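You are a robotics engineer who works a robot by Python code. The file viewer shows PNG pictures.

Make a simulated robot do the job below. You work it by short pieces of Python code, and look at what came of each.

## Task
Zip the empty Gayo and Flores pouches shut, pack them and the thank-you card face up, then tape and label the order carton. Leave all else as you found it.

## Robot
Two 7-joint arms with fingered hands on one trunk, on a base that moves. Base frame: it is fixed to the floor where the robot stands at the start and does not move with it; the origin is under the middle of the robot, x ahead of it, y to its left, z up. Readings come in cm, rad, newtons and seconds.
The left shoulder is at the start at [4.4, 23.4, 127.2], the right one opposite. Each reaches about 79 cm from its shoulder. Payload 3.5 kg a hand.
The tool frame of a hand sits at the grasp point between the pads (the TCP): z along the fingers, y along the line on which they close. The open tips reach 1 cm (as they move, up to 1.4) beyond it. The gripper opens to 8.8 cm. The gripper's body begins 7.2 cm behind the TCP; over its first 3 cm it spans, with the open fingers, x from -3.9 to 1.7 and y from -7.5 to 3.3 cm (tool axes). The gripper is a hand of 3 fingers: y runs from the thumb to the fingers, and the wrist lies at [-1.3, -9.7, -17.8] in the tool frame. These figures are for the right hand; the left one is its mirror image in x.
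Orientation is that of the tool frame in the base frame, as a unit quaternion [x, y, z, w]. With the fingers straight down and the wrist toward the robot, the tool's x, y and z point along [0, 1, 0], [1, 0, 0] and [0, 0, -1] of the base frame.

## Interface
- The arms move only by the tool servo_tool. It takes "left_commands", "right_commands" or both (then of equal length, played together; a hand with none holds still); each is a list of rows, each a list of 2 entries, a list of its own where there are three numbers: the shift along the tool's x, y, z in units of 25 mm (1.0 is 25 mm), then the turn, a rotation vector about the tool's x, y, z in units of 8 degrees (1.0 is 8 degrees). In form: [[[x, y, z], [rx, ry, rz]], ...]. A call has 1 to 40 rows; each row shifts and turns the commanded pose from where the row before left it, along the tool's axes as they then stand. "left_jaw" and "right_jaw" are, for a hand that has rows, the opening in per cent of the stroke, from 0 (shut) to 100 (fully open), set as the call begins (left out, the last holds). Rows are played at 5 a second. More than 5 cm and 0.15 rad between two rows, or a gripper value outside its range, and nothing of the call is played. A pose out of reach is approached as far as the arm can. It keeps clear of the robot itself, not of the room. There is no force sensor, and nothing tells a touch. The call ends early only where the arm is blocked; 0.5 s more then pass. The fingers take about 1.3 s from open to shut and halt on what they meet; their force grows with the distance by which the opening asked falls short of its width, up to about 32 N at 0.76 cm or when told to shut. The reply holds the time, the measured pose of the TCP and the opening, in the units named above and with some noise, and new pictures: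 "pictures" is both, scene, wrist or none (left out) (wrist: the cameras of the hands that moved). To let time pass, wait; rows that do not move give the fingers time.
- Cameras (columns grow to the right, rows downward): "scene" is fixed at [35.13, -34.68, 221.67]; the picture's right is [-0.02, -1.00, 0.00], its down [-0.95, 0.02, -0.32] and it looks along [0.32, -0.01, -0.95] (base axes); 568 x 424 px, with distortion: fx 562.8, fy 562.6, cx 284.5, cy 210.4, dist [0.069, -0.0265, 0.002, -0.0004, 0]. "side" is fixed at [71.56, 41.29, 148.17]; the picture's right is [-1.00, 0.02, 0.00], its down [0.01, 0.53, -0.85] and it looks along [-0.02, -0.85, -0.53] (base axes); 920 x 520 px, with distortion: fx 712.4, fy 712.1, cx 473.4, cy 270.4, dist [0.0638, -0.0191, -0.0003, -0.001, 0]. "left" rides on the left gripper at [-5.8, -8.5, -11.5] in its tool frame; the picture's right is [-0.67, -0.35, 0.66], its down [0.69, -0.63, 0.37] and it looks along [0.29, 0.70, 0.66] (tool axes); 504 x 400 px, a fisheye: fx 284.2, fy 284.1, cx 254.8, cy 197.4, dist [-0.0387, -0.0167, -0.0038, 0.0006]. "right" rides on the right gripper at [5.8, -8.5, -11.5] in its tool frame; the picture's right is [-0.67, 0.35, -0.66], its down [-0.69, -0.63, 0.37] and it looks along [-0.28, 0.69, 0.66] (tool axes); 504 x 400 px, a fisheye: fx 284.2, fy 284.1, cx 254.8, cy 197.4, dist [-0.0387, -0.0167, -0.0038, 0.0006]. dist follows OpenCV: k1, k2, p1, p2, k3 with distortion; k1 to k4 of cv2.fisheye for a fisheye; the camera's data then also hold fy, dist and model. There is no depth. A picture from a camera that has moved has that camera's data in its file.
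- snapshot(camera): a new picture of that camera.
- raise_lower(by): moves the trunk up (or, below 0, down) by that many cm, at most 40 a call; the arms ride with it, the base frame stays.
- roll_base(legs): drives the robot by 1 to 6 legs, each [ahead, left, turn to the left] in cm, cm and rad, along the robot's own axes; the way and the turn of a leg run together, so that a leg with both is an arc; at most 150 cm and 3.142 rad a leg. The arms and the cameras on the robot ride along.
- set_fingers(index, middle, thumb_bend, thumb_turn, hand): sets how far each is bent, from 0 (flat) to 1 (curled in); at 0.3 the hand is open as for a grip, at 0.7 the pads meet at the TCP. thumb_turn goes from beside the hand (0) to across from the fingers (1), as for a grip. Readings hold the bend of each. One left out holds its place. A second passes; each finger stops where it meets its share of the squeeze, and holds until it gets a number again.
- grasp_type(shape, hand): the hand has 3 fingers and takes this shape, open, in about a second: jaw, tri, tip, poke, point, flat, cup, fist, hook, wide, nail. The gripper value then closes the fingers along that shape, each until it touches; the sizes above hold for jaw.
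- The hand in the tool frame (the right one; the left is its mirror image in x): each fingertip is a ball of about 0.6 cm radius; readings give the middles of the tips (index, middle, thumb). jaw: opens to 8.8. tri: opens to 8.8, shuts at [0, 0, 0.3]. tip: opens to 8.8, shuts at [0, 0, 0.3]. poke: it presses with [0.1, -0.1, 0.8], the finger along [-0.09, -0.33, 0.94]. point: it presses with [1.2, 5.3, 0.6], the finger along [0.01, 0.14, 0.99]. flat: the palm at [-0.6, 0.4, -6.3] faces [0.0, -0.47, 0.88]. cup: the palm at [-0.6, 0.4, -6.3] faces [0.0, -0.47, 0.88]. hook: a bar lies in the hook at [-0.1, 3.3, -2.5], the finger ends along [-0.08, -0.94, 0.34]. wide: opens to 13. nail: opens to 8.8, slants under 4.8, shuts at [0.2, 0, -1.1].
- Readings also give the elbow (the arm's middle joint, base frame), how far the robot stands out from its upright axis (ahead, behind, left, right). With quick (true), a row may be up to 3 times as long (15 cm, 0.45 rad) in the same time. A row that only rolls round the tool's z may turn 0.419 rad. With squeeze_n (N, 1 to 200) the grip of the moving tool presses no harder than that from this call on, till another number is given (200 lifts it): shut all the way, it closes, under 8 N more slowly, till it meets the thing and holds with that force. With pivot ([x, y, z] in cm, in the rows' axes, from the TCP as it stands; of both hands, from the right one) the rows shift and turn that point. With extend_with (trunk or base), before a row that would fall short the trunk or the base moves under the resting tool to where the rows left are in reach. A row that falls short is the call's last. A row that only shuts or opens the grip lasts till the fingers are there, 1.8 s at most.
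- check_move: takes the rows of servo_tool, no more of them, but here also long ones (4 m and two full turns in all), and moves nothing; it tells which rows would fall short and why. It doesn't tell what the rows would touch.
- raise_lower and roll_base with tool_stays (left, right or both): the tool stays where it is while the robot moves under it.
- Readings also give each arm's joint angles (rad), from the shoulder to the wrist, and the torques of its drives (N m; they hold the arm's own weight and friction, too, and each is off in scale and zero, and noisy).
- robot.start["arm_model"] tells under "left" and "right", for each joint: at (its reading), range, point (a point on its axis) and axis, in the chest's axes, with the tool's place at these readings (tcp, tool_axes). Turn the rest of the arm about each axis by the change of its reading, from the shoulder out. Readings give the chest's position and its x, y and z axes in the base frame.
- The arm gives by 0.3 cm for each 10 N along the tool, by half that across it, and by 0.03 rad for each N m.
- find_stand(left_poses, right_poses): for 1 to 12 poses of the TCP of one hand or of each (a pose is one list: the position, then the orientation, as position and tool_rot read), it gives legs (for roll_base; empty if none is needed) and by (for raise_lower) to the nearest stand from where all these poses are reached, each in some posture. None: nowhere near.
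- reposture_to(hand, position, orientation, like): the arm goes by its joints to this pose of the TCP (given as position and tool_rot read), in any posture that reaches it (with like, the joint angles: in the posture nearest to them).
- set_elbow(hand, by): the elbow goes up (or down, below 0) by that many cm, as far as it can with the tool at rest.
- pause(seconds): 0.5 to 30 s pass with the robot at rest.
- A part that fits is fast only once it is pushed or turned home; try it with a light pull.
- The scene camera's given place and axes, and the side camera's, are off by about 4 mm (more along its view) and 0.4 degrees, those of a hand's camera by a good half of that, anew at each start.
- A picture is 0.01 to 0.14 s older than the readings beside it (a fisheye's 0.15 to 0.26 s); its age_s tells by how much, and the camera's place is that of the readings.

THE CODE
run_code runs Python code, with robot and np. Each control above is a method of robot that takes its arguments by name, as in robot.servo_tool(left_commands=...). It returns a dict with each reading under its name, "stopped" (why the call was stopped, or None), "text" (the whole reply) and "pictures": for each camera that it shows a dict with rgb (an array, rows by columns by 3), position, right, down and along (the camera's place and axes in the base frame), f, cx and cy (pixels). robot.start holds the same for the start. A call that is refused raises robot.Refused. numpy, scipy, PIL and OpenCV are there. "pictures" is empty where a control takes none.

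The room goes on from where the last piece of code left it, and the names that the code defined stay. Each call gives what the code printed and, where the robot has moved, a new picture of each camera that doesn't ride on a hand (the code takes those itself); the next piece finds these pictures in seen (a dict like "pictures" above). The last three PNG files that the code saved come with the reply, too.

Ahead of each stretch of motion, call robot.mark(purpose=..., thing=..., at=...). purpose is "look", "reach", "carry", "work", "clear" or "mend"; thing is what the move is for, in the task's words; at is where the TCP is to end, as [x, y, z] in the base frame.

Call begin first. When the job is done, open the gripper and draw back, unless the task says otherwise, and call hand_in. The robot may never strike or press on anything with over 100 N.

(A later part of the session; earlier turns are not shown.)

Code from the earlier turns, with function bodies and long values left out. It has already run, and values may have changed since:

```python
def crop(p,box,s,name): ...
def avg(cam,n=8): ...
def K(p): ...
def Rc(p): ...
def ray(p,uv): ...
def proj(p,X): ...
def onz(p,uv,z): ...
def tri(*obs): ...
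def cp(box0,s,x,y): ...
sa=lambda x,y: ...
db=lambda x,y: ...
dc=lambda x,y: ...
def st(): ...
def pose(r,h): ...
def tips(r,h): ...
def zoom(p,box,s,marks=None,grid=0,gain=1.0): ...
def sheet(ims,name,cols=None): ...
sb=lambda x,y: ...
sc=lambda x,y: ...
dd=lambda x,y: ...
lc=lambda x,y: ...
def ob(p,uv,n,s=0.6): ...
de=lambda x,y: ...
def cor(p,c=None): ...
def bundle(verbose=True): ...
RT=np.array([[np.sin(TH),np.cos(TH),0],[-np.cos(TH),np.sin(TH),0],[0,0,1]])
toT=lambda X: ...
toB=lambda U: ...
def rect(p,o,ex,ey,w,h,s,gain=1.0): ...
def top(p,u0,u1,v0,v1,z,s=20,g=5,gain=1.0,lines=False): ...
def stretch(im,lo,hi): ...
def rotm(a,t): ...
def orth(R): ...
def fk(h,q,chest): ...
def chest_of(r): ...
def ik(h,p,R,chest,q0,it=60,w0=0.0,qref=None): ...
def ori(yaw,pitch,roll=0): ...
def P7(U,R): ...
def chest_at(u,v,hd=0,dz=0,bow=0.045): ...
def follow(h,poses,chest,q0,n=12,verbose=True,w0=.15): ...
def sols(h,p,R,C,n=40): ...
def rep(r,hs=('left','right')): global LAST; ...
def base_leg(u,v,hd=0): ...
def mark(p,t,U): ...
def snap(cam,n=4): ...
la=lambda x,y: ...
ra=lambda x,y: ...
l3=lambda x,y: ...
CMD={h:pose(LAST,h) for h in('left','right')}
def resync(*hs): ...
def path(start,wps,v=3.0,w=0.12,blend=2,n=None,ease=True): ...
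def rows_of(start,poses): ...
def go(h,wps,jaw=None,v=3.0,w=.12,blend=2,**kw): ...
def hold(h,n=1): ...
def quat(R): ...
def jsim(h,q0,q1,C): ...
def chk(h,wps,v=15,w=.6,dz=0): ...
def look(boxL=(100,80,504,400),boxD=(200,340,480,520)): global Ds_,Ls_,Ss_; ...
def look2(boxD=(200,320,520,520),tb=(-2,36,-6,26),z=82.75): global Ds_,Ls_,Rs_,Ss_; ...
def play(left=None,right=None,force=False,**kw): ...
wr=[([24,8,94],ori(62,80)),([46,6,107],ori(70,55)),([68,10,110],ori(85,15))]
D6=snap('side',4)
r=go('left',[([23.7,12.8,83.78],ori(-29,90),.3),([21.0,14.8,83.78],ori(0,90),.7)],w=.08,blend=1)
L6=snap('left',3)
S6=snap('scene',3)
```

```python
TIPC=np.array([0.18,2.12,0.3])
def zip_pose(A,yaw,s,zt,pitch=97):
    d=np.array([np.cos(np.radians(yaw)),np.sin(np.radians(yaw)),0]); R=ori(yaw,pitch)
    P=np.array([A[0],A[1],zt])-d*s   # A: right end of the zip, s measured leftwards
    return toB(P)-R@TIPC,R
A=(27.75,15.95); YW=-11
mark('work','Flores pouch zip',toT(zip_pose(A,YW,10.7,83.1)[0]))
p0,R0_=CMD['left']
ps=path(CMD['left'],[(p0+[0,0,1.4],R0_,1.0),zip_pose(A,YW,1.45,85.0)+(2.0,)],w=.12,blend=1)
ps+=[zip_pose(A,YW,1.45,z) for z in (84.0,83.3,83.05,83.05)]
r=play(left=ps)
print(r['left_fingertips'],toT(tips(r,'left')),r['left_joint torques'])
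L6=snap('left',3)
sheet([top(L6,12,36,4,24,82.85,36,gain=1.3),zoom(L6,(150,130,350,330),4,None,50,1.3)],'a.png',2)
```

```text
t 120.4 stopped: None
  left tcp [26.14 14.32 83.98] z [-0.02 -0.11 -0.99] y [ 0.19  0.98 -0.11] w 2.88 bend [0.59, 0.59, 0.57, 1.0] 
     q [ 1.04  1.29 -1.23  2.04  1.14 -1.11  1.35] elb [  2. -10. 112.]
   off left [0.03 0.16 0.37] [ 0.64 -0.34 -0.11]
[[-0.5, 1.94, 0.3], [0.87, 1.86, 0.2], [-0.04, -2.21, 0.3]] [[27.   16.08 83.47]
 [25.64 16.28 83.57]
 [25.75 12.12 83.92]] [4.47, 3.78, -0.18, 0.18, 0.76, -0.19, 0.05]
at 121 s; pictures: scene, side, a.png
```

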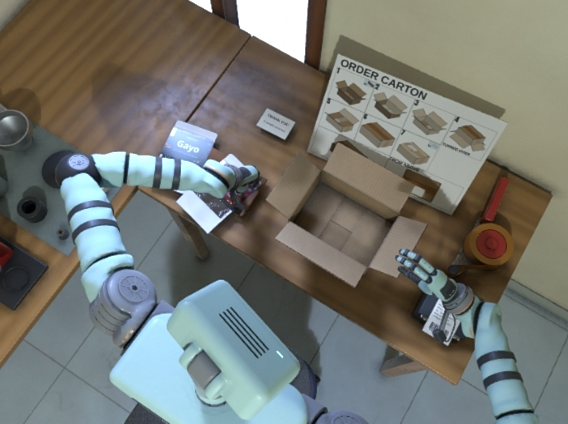

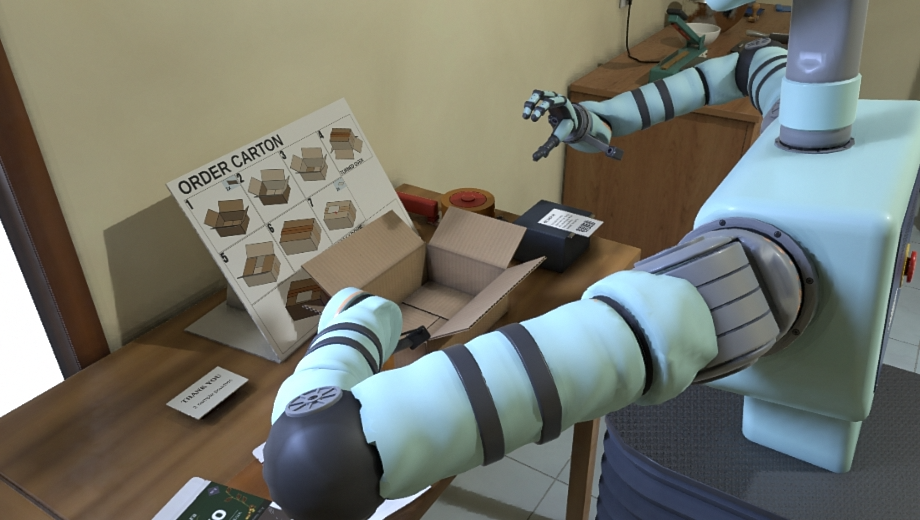

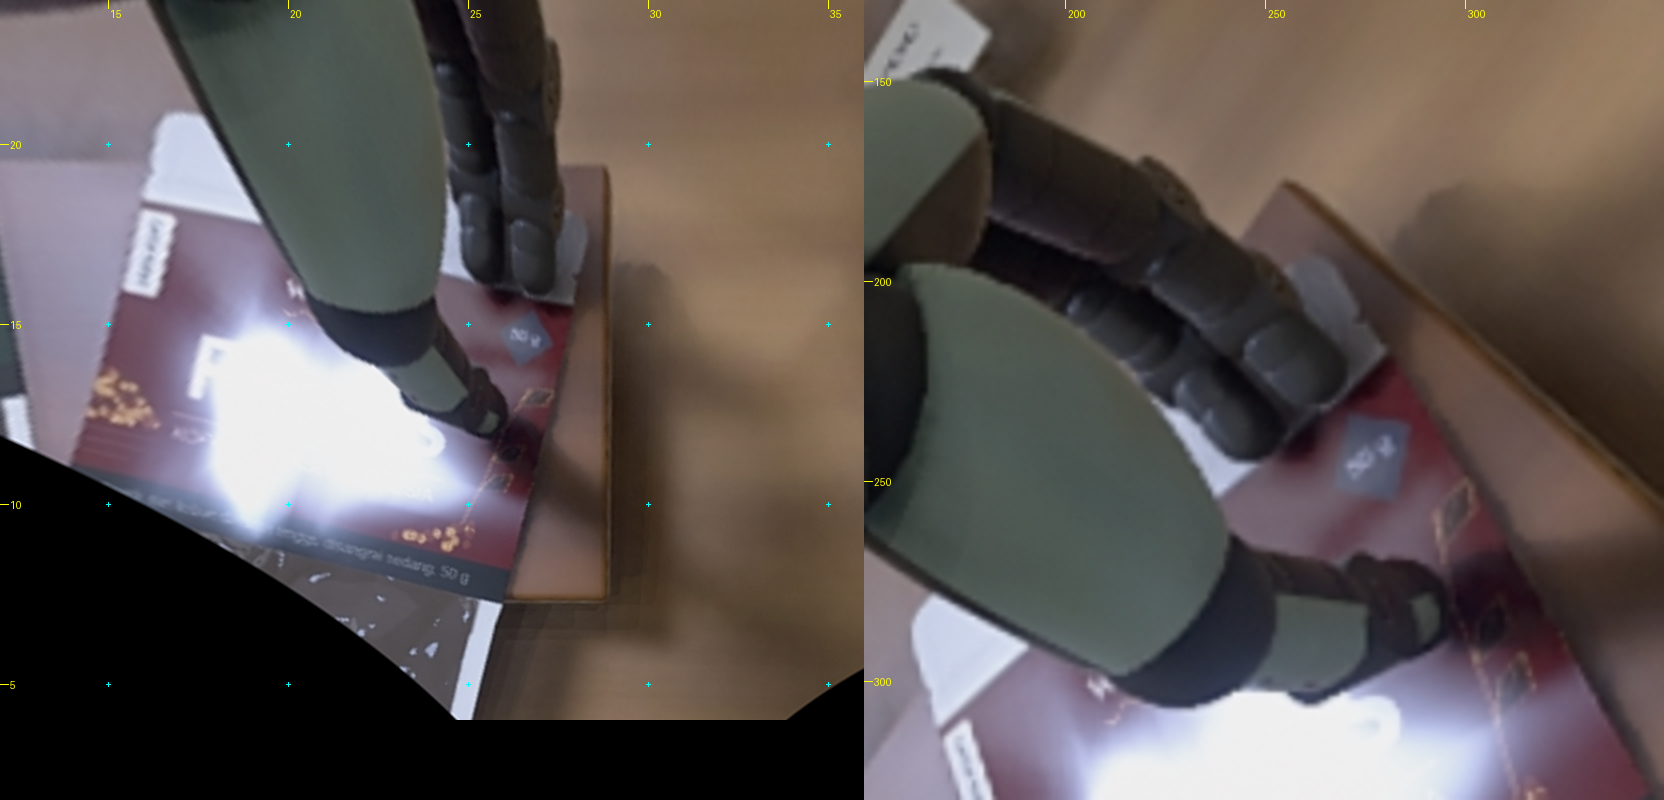

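```python
def presses(A,yaw,s_from,ss,zd=83.0,zu=84.7,end_up=False):
    ps=[]; s0=s_from
    for s in ss:
        ps+=[zip_pose(A,yaw,s0,zu-.3),zip_pose(A,yaw,(s0+s)/2,zu+.1),zip_pose(A,yaw,s,zu-.3),zip_pose(A,yaw,s,83.4),zip_pose(A,yaw,s,zd),zip_pose(A,yaw,s,zd)]; s0=s
    if end_up: ps+=[zip_pose(A,yaw,s0,zu-.3),zip_pose(A,yaw,s0,zu+.5)]
    return ps
r=play(left=presses(A,YW,1.45,[2.15,4.3,5.0]))
print(r['left_fingertips'],toT(tips(r,'left')),r['left_joint torques'])
L6=snap('left',3)
sheet([top(L6,12,36,4,24,82.85,36,gain=1.3),zoom(L6,(150,130,350,330),4,None,50,1.3)],'a.png',2)
```

```text
t 124.8 stopped: None
  left tcp [22.72 15.14 83.89] z [-0.02 -0.11 -0.99] y [ 0.19  0.98 -0.11] w 3.0 bend [0.58, 0.58, 0.57, 1.0] 
     q [ 1.02  1.35 -1.24  1.98  1.17 -0.99  1.21] elb [  1. -11. 113.]
   off left [0.1  0.3  0.33] [ 0.74 -0.39  0.  ]
[[-0.56, 2.02, 0.25], [0.88, 2.09, 0.27], [-0.04, -2.21, 0.3]] [[23.65 16.98 83.43]
 [22.25 17.32 83.39]
 [22.33 12.94 83.83]] [3.53, 4.03, -0.19, 0.57, 0.58, -0.34, 0.02]
at 125 s; pictures: scene, side, a.png
```

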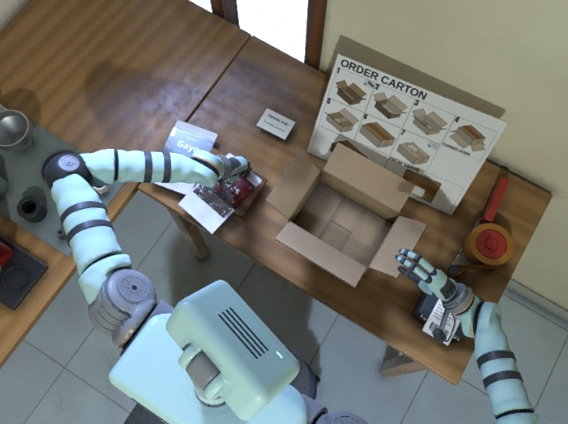

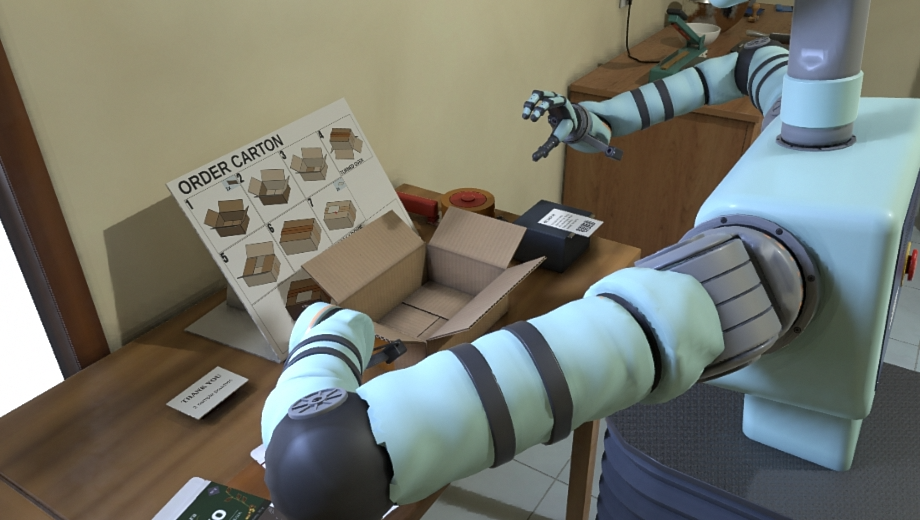

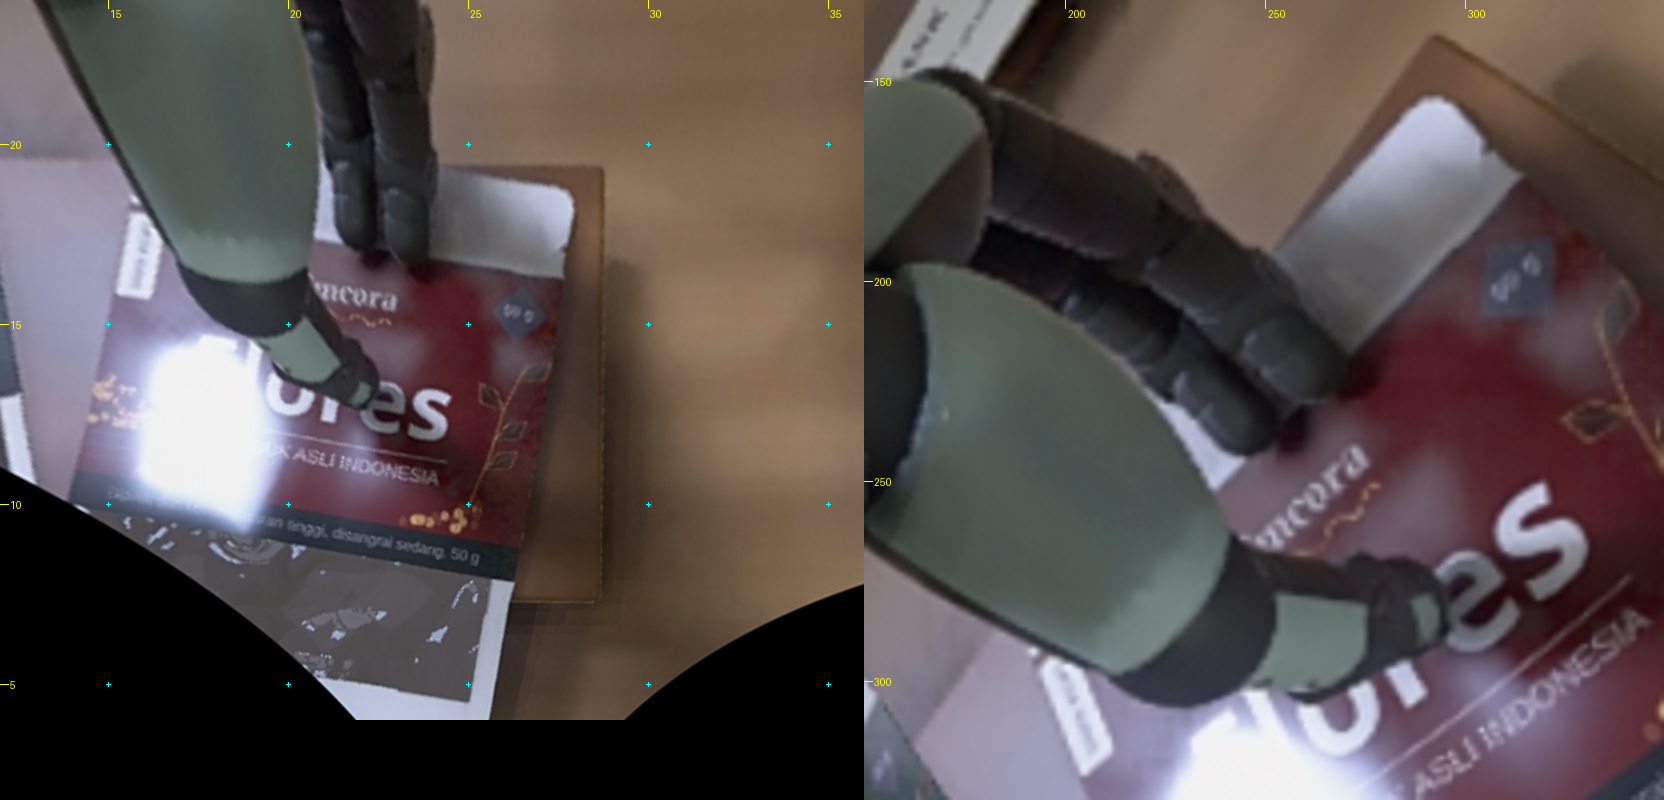

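```python
A=(27.55,16.55); YW=-9.5
r=play(left=presses(A,YW,4.8,[6.3,7.2,8.1]))
print(toT(tips(r,'left')))
L7=snap('left',2)
r=play(left=presses(A,YW,8.1,[9.9,10.7]))
print(toT(tips(r,'left')),r['left_joint torques'])
L6=snap('left',3)
sheet([top(L7,10,32,6,24,82.85,36,gain=1.3),top(L6,10,32,6,24,82.85,36,gain=1.3),zoom(L6,(150,100,400,330),4,None,50,1.3)],'a.png',2)
```

```text
t 128.5 stopped: None
  left tcp [19.5  16.07 84.04] z [-0.02 -0.11 -0.99] y [ 0.16  0.98 -0.11] w 3.04 bend [0.59, 0.58, 0.57, 1.0] 
     q [ 1.    1.39 -1.22  1.92  1.22 -0.93  1.11] elb [  0. -12. 114.]
   off left [0.11 0.25 0.48] [ 0.57 -0.16  0.13]
[[20.32 17.81 83.59]
 [19.01 18.21 83.65]
 [19.18 13.86 83.99]]
t 131.8 stopped: None
  left tcp [16.91 16.38 84.03] z [-0.02 -0.11 -0.99] y [ 0.16  0.98 -0.11] w 2.87 bend [0.57, 0.59, 0.57, 1.0] 
     q [ 0.98  1.43 -1.21  1.87  1.27 -0.87  0.99] elb [ -1. -13. 114.]
   off left [0.08 0.13 0.47] [ 0.66 -0.23 -0.01]
[[17.74 18.22 83.52]
 [16.3  18.36 83.58]
 [16.58 14.17 83.97]] [2.51, 3.98, -0.66, 0.66, 0.56, -0.37, 0.01]
at 132 s; pictures: scene, side, a.png
```

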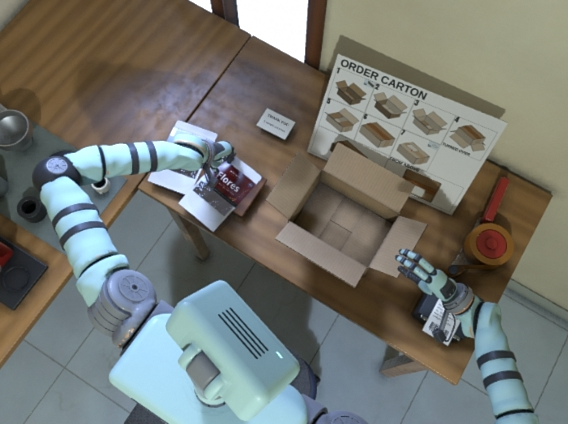

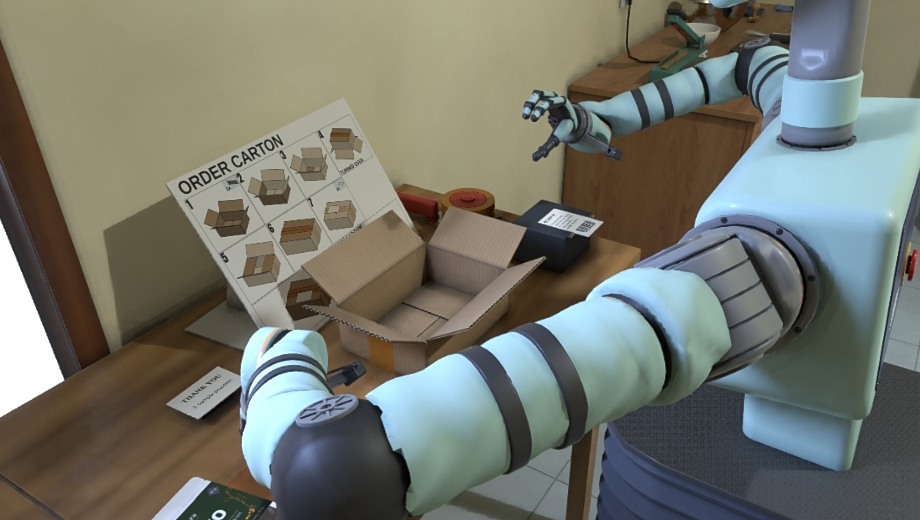

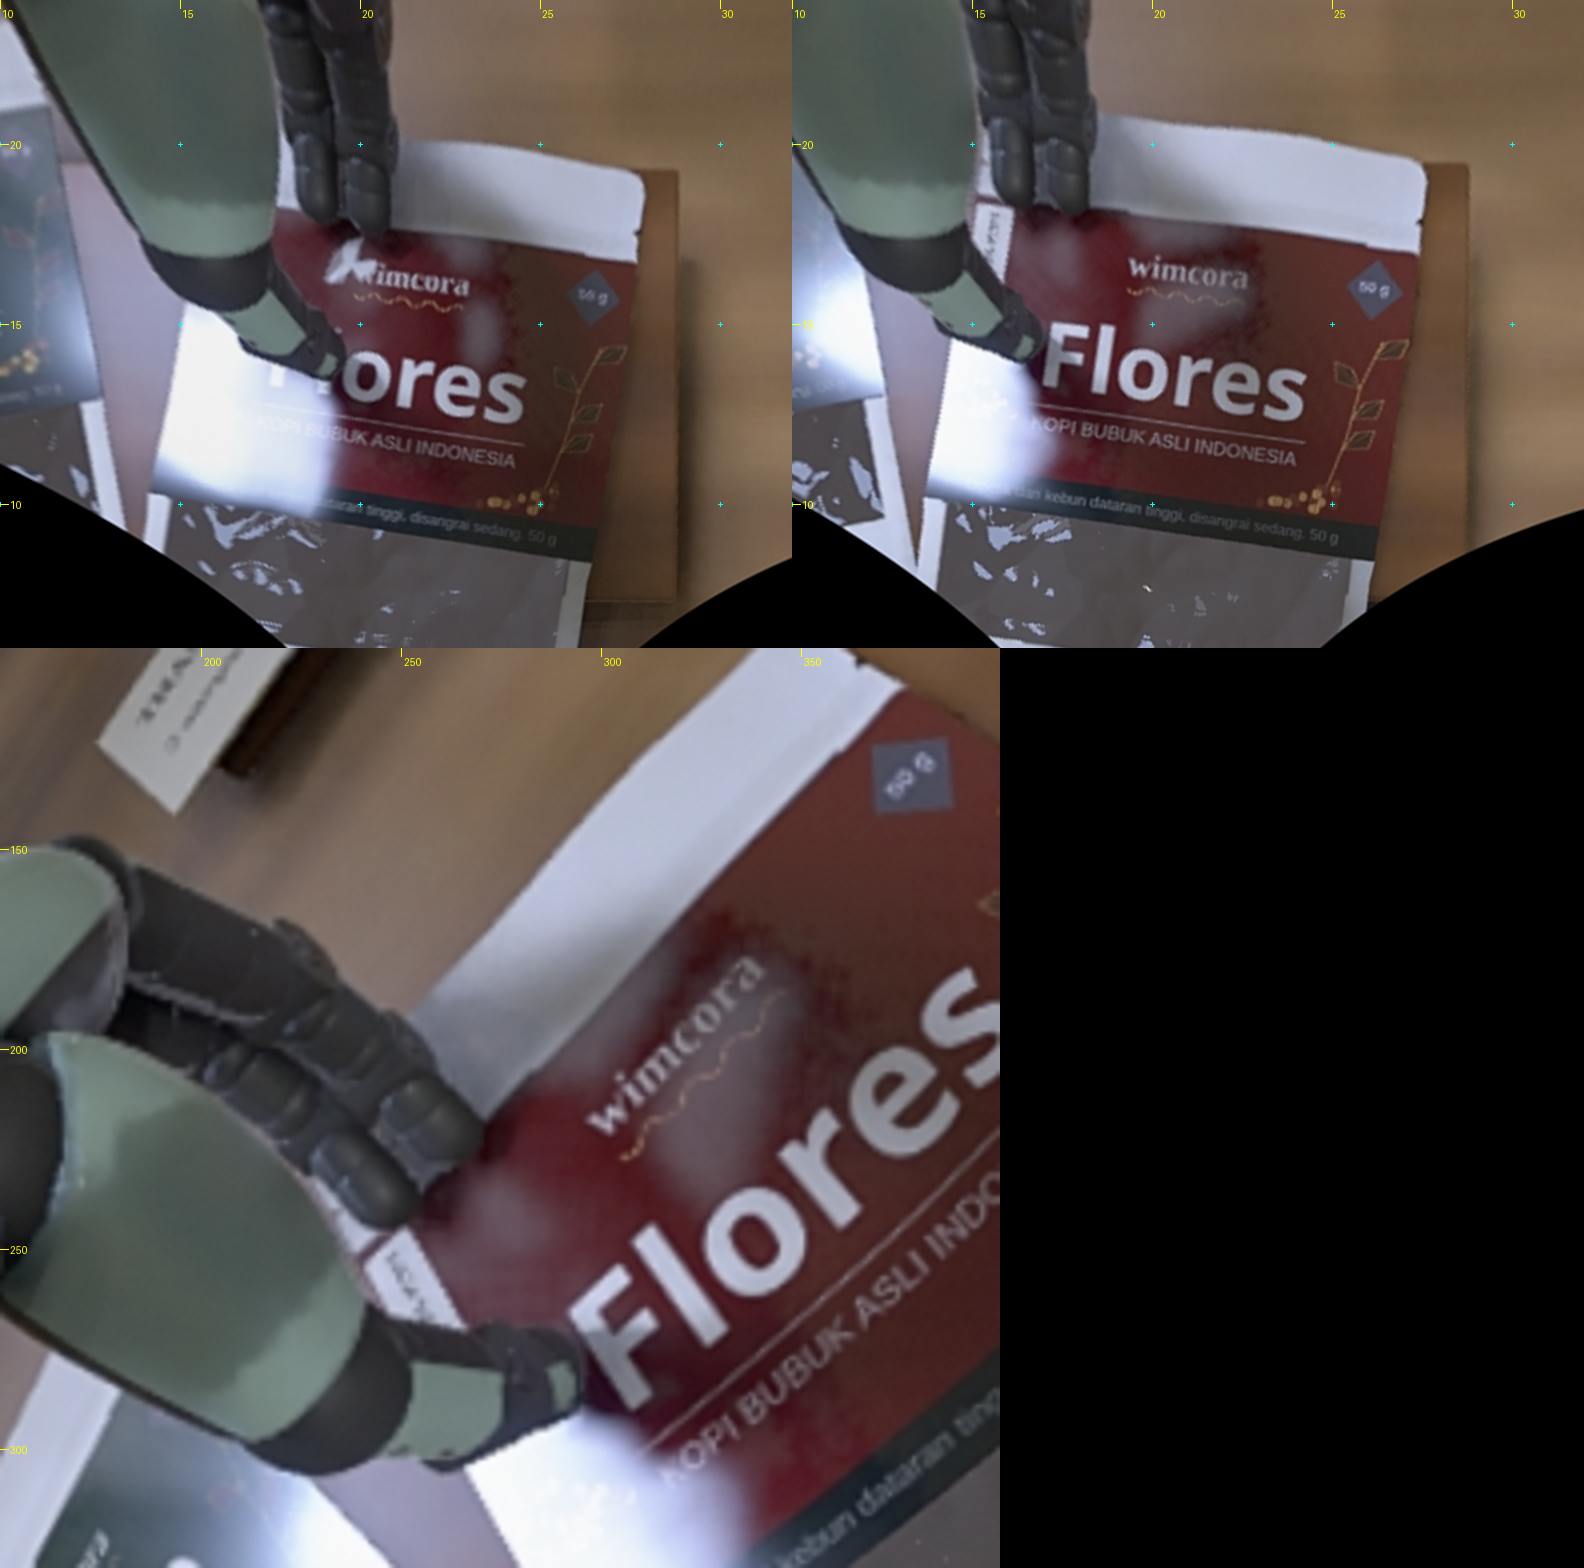

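```python
p0,R0_=CMD['left']; U0=toT(p0)
wl=[(U0+[0,0,2.5],R0_,1.5),([19,10,92],ori(0,45),3.0),([19.5,-3.5,85.5],ori(8,14),2.5)]
chk('left',wl+[([19,2,83],ori(8,8)),([20,4,95],ori(0,0)),([42,8,105],ori(-75,-15)),([50,19,97],ori(-75,40))],v=8,w=.3)
mark('reach','Flores pouch',[19,2,83])
r=go('left',wl,jaw=24,w=.13)
S6=snap('scene',3);L6=snap('left',3);D6=snap('side',3)
sheet([top(S6,-4,36,-6,26,82.8,20),top(D6,-4,36,-6,26,82.8,20),zoom(L6,(150,150,504,400),4,None,20,1.3)],'a.png',2)
```

```text
left wp rows [1, 5, 7, 8, 10, 15, 19] : every row is in reach
t 136.2 stopped: None
  left tcp [19.46 -3.65 85.37] z [-0.14  0.96 -0.25] y [-0.04  0.24  0.97] w 1.96 bend [0.6, 0.6, 0.61, 1.0] 
     q [-0.18  1.07 -1.02  2.06 -1.21 -1.91  2.85] elb [  1. -33.  99.]
   off left [-0.04 -0.15 -0.13] [-0.23 -0.22  0.07]
at 136 s; pictures: scene, side, a.png
```

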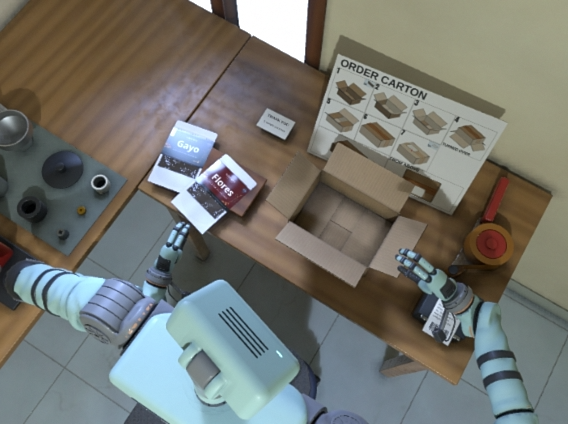

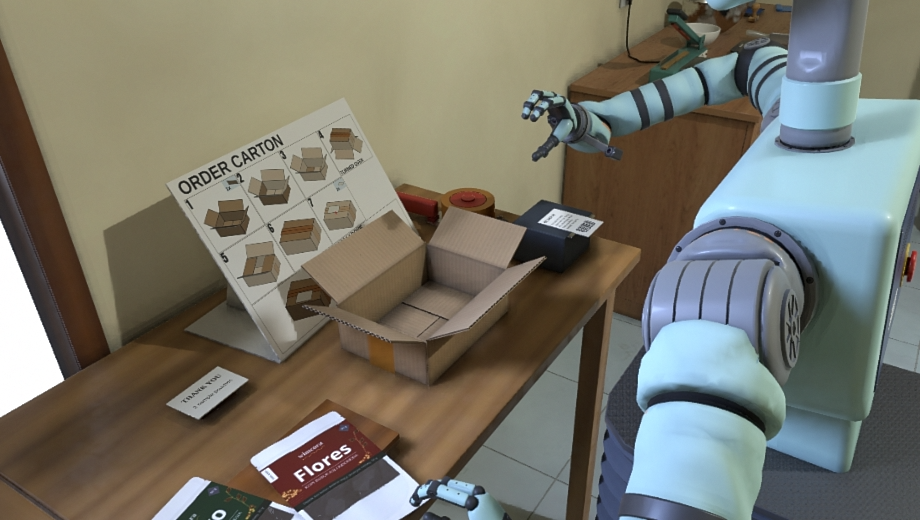

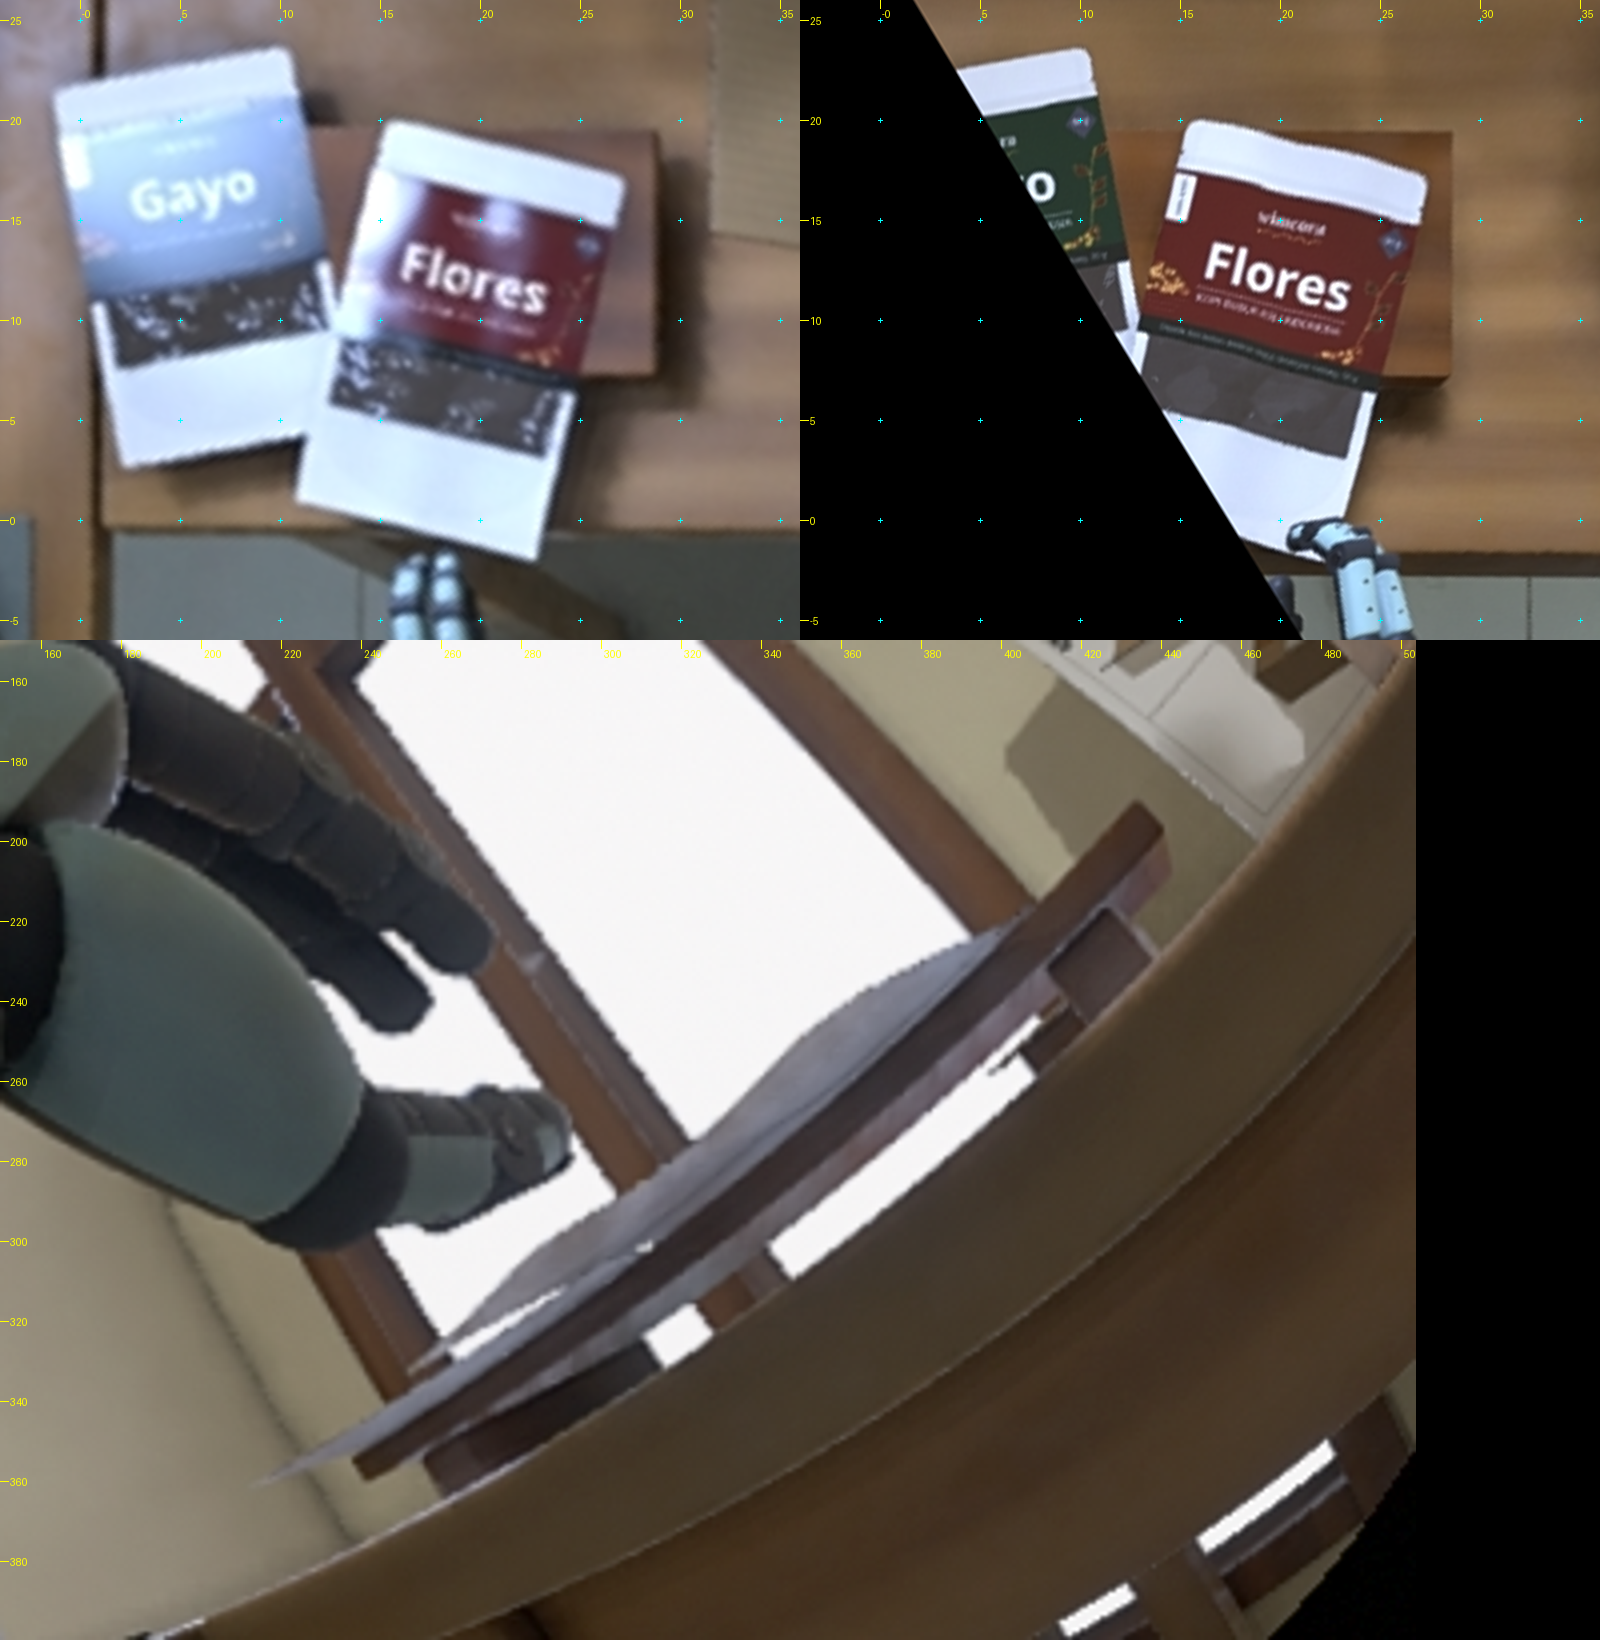

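```python
def onplane(p,uv,P0,n):
    q=cor(p); d=ray(q,uv)@RT; o=toT(q['position']); return o+d*((np.array(P0)-o)@n)/(d@n)
n=np.array([.243,.97,0])
for uv in [(252,333),(283,303),(322,275),(355,243),(398,223)]: print(onplane(L6,uv,[16.8,-.5,0],n))
```

```text
[11.28  0.88 82.64]
[16.36 -0.39 82.81]
[20.36 -1.39 82.4 ]
[23.26 -2.12 82.35]
[25.68 -2.72 81.46]
at 136 s; pictures: none, as the robot has not moved
```

```python
r=go('left',[([17.7,-2.2,83.4],ori(6,13),1.5),([17.35,1.35,83.25],ori(5,9),1.0)],squeeze_n=4,w=.06,blend=1.5)
r=robot.set_fingers(hand='left',index=.69,middle=.69,thumb_bend=.69); rep(r,('left',))
print(r['left_fingertips'])
look()
```

```text
t 138.2 stopped: None
  left tcp [17.35  1.46 83.13] z [-0.09  0.98 -0.16] y [-0.02  0.16  0.99] w 1.96 bend [0.6, 0.6, 0.61, 1.0] 
     q [-0.09  1.   -0.93  1.82 -1.29 -1.83  3.  ] elb [  2. -31.  97.]
   off left [ 0.    0.11 -0.12] [-0.31 -0.1   0.27]
t 139.5 stopped: None
  left tcp [17.34  1.44 83.12] z [-0.09  0.98 -0.16] y [-0.02  0.16  0.99] w 1.21 bend [0.64, 0.65, 0.63, 1.0] 
     q [-0.09  1.   -0.93  1.82 -1.29 -1.83  3.  ] elb [  2. -31.  97.]
[[-0.64, 1.16, 0.34], [0.94, 1.09, 0.33], [0.03, -1.46, 0.3]]
at 139 s; pictures: scene, side, a.png
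```

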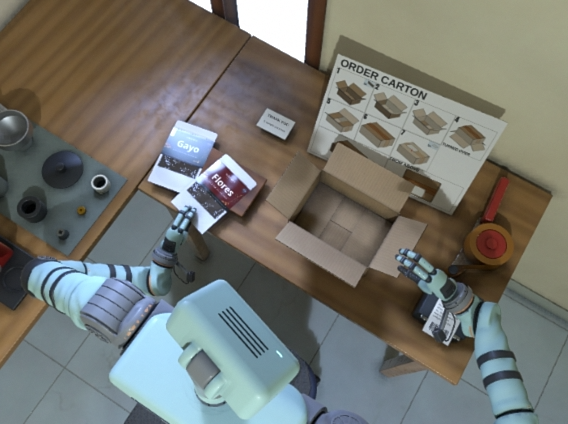

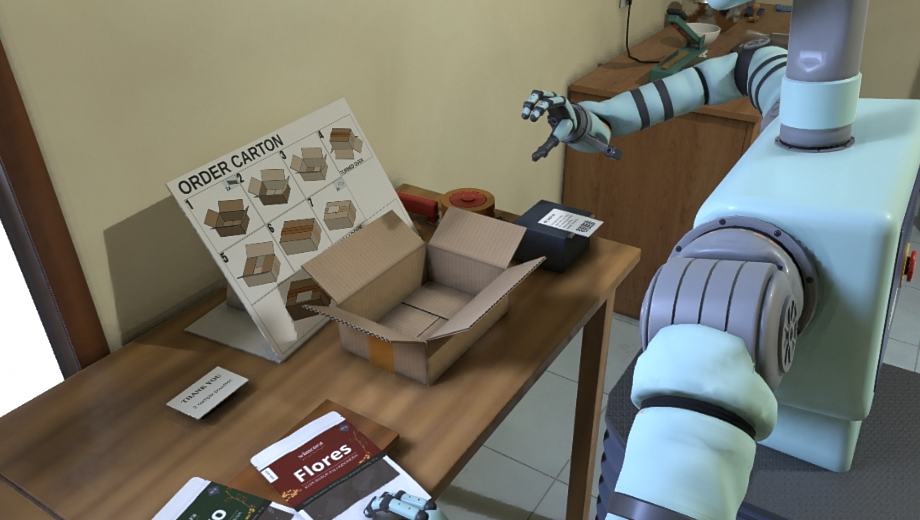

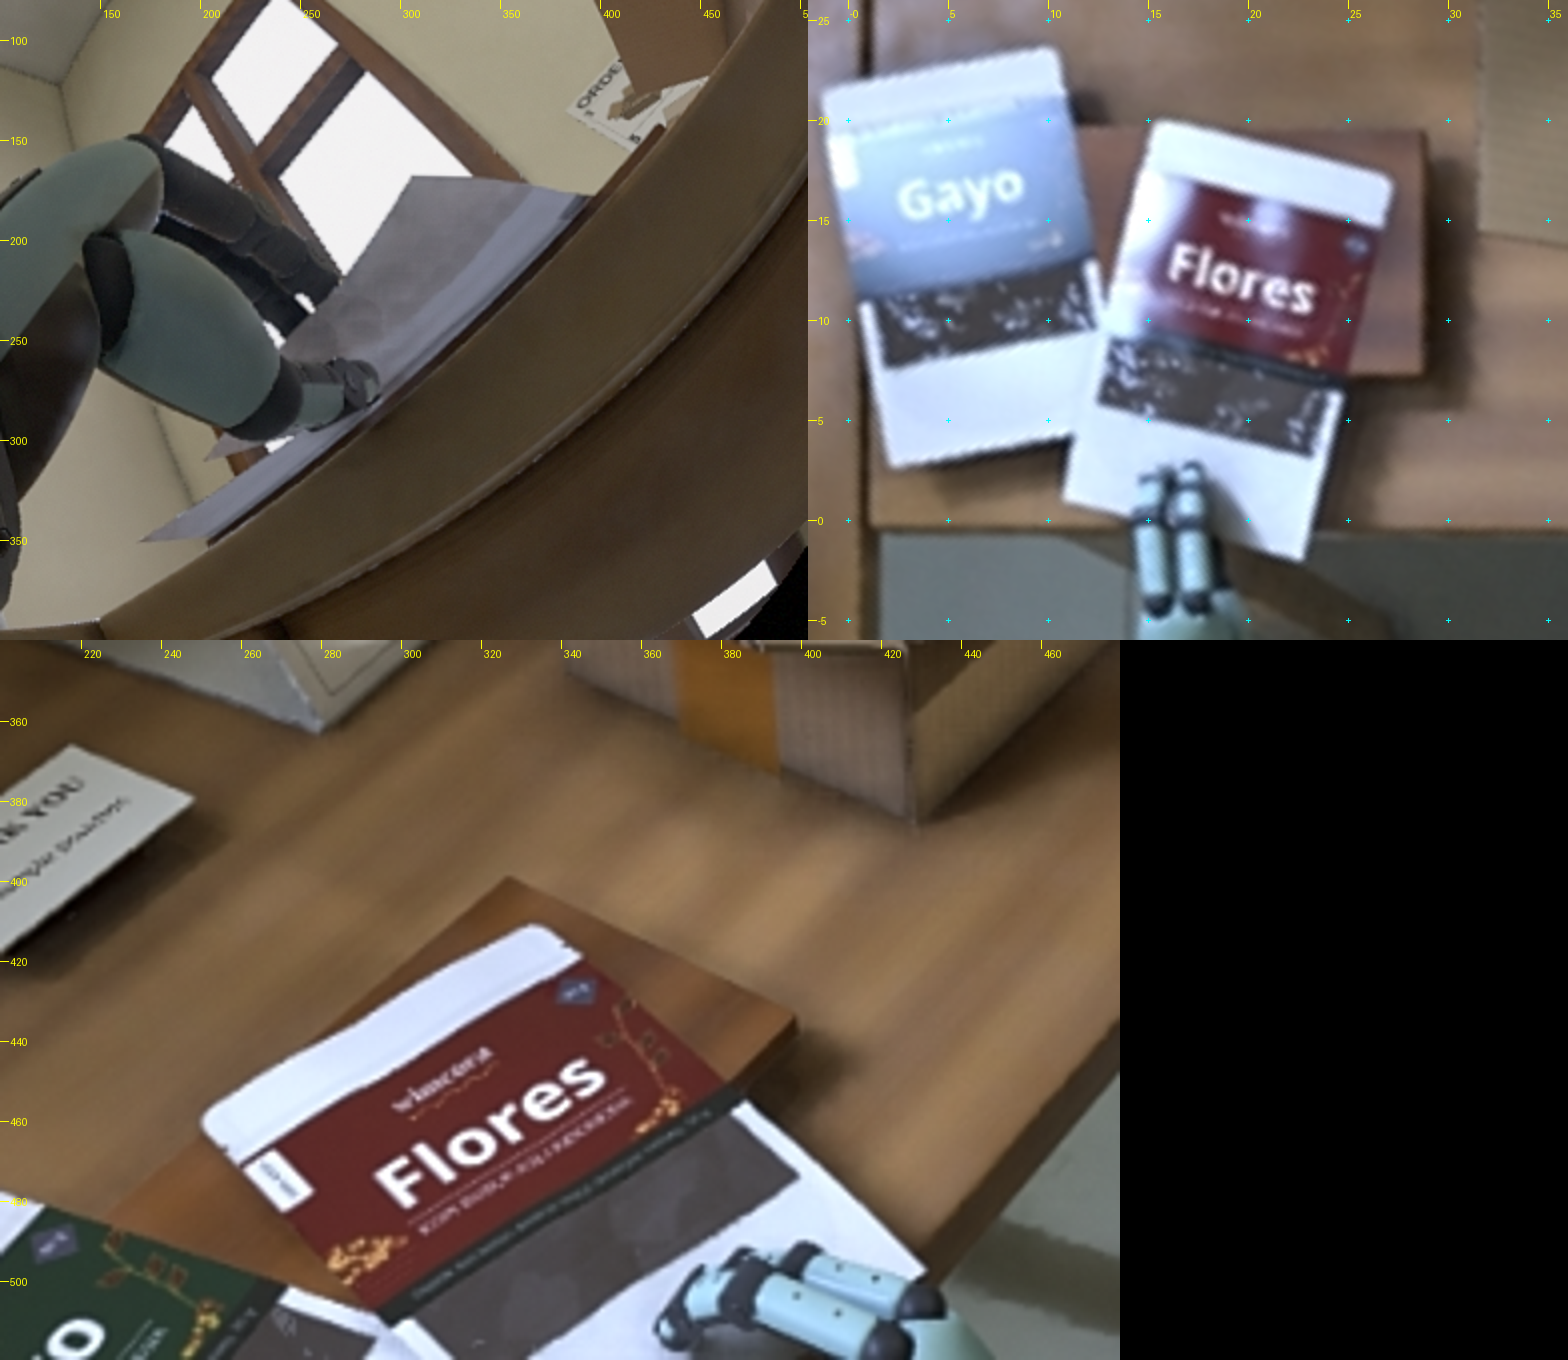

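```python
r=robot.pause(seconds=1.5); rep(r,('left',)); print(r['left_fingertips'])
```

```text
t 141.0 stopped: None
  left tcp [17.34  1.44 83.12] z [-0.09  0.98 -0.16] y [-0.02  0.16  0.99] w 0.09 bend [0.67, 0.69, 0.68, 1.0] 
     q [-0.09  1.   -0.93  1.82 -1.29 -1.83  3.  ] elb [  2. -31.  97.]
[[-0.42, 0.73, 0.32], [0.9, 0.71, 0.34], [-0.08, -0.7, 0.16]]
at 141 s; pictures: scene, side
```

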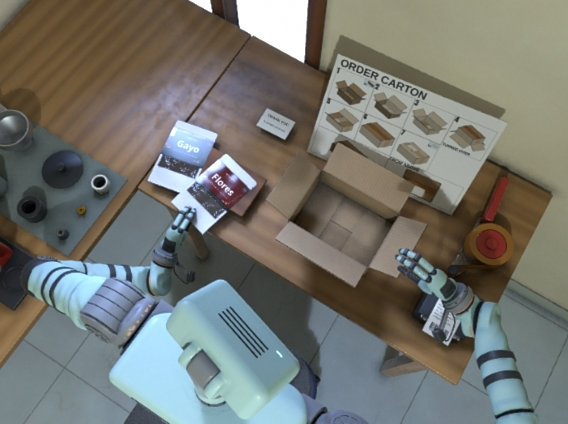

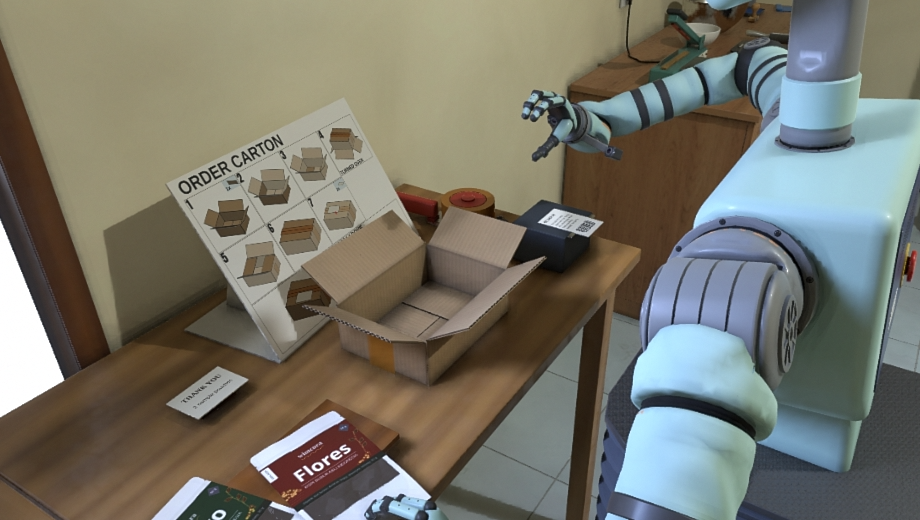

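```python
mark('carry','Flores pouch',[50,19,95])
r=go('left',[([18,3,86],ori(6,8),1.0),([19.5,5,91],ori(6,2),1.5)],blend=1.5)
print(r['left_fingertips'])
look()
```

```text
t 143.3 stopped: None
  left tcp [19.52  4.98 90.69] z [-0.1   0.99 -0.04] y [-0.01  0.04  1.  ] w 0.19 bend [0.67, 0.69, 0.68, 1.0] 
     q [-0.01  1.04 -0.87  2.   -1.27 -1.78  2.82] elb [  1. -29.  98.]
   off left [ 0.02 -0.02 -0.31] [-0.1  -0.23  0.  ]
[[-0.49, 0.84, 0.4], [0.9, 0.71, 0.34], [-0.08, -0.7, 0.16]]
at 143 s; pictures: scene, side, a.png
```

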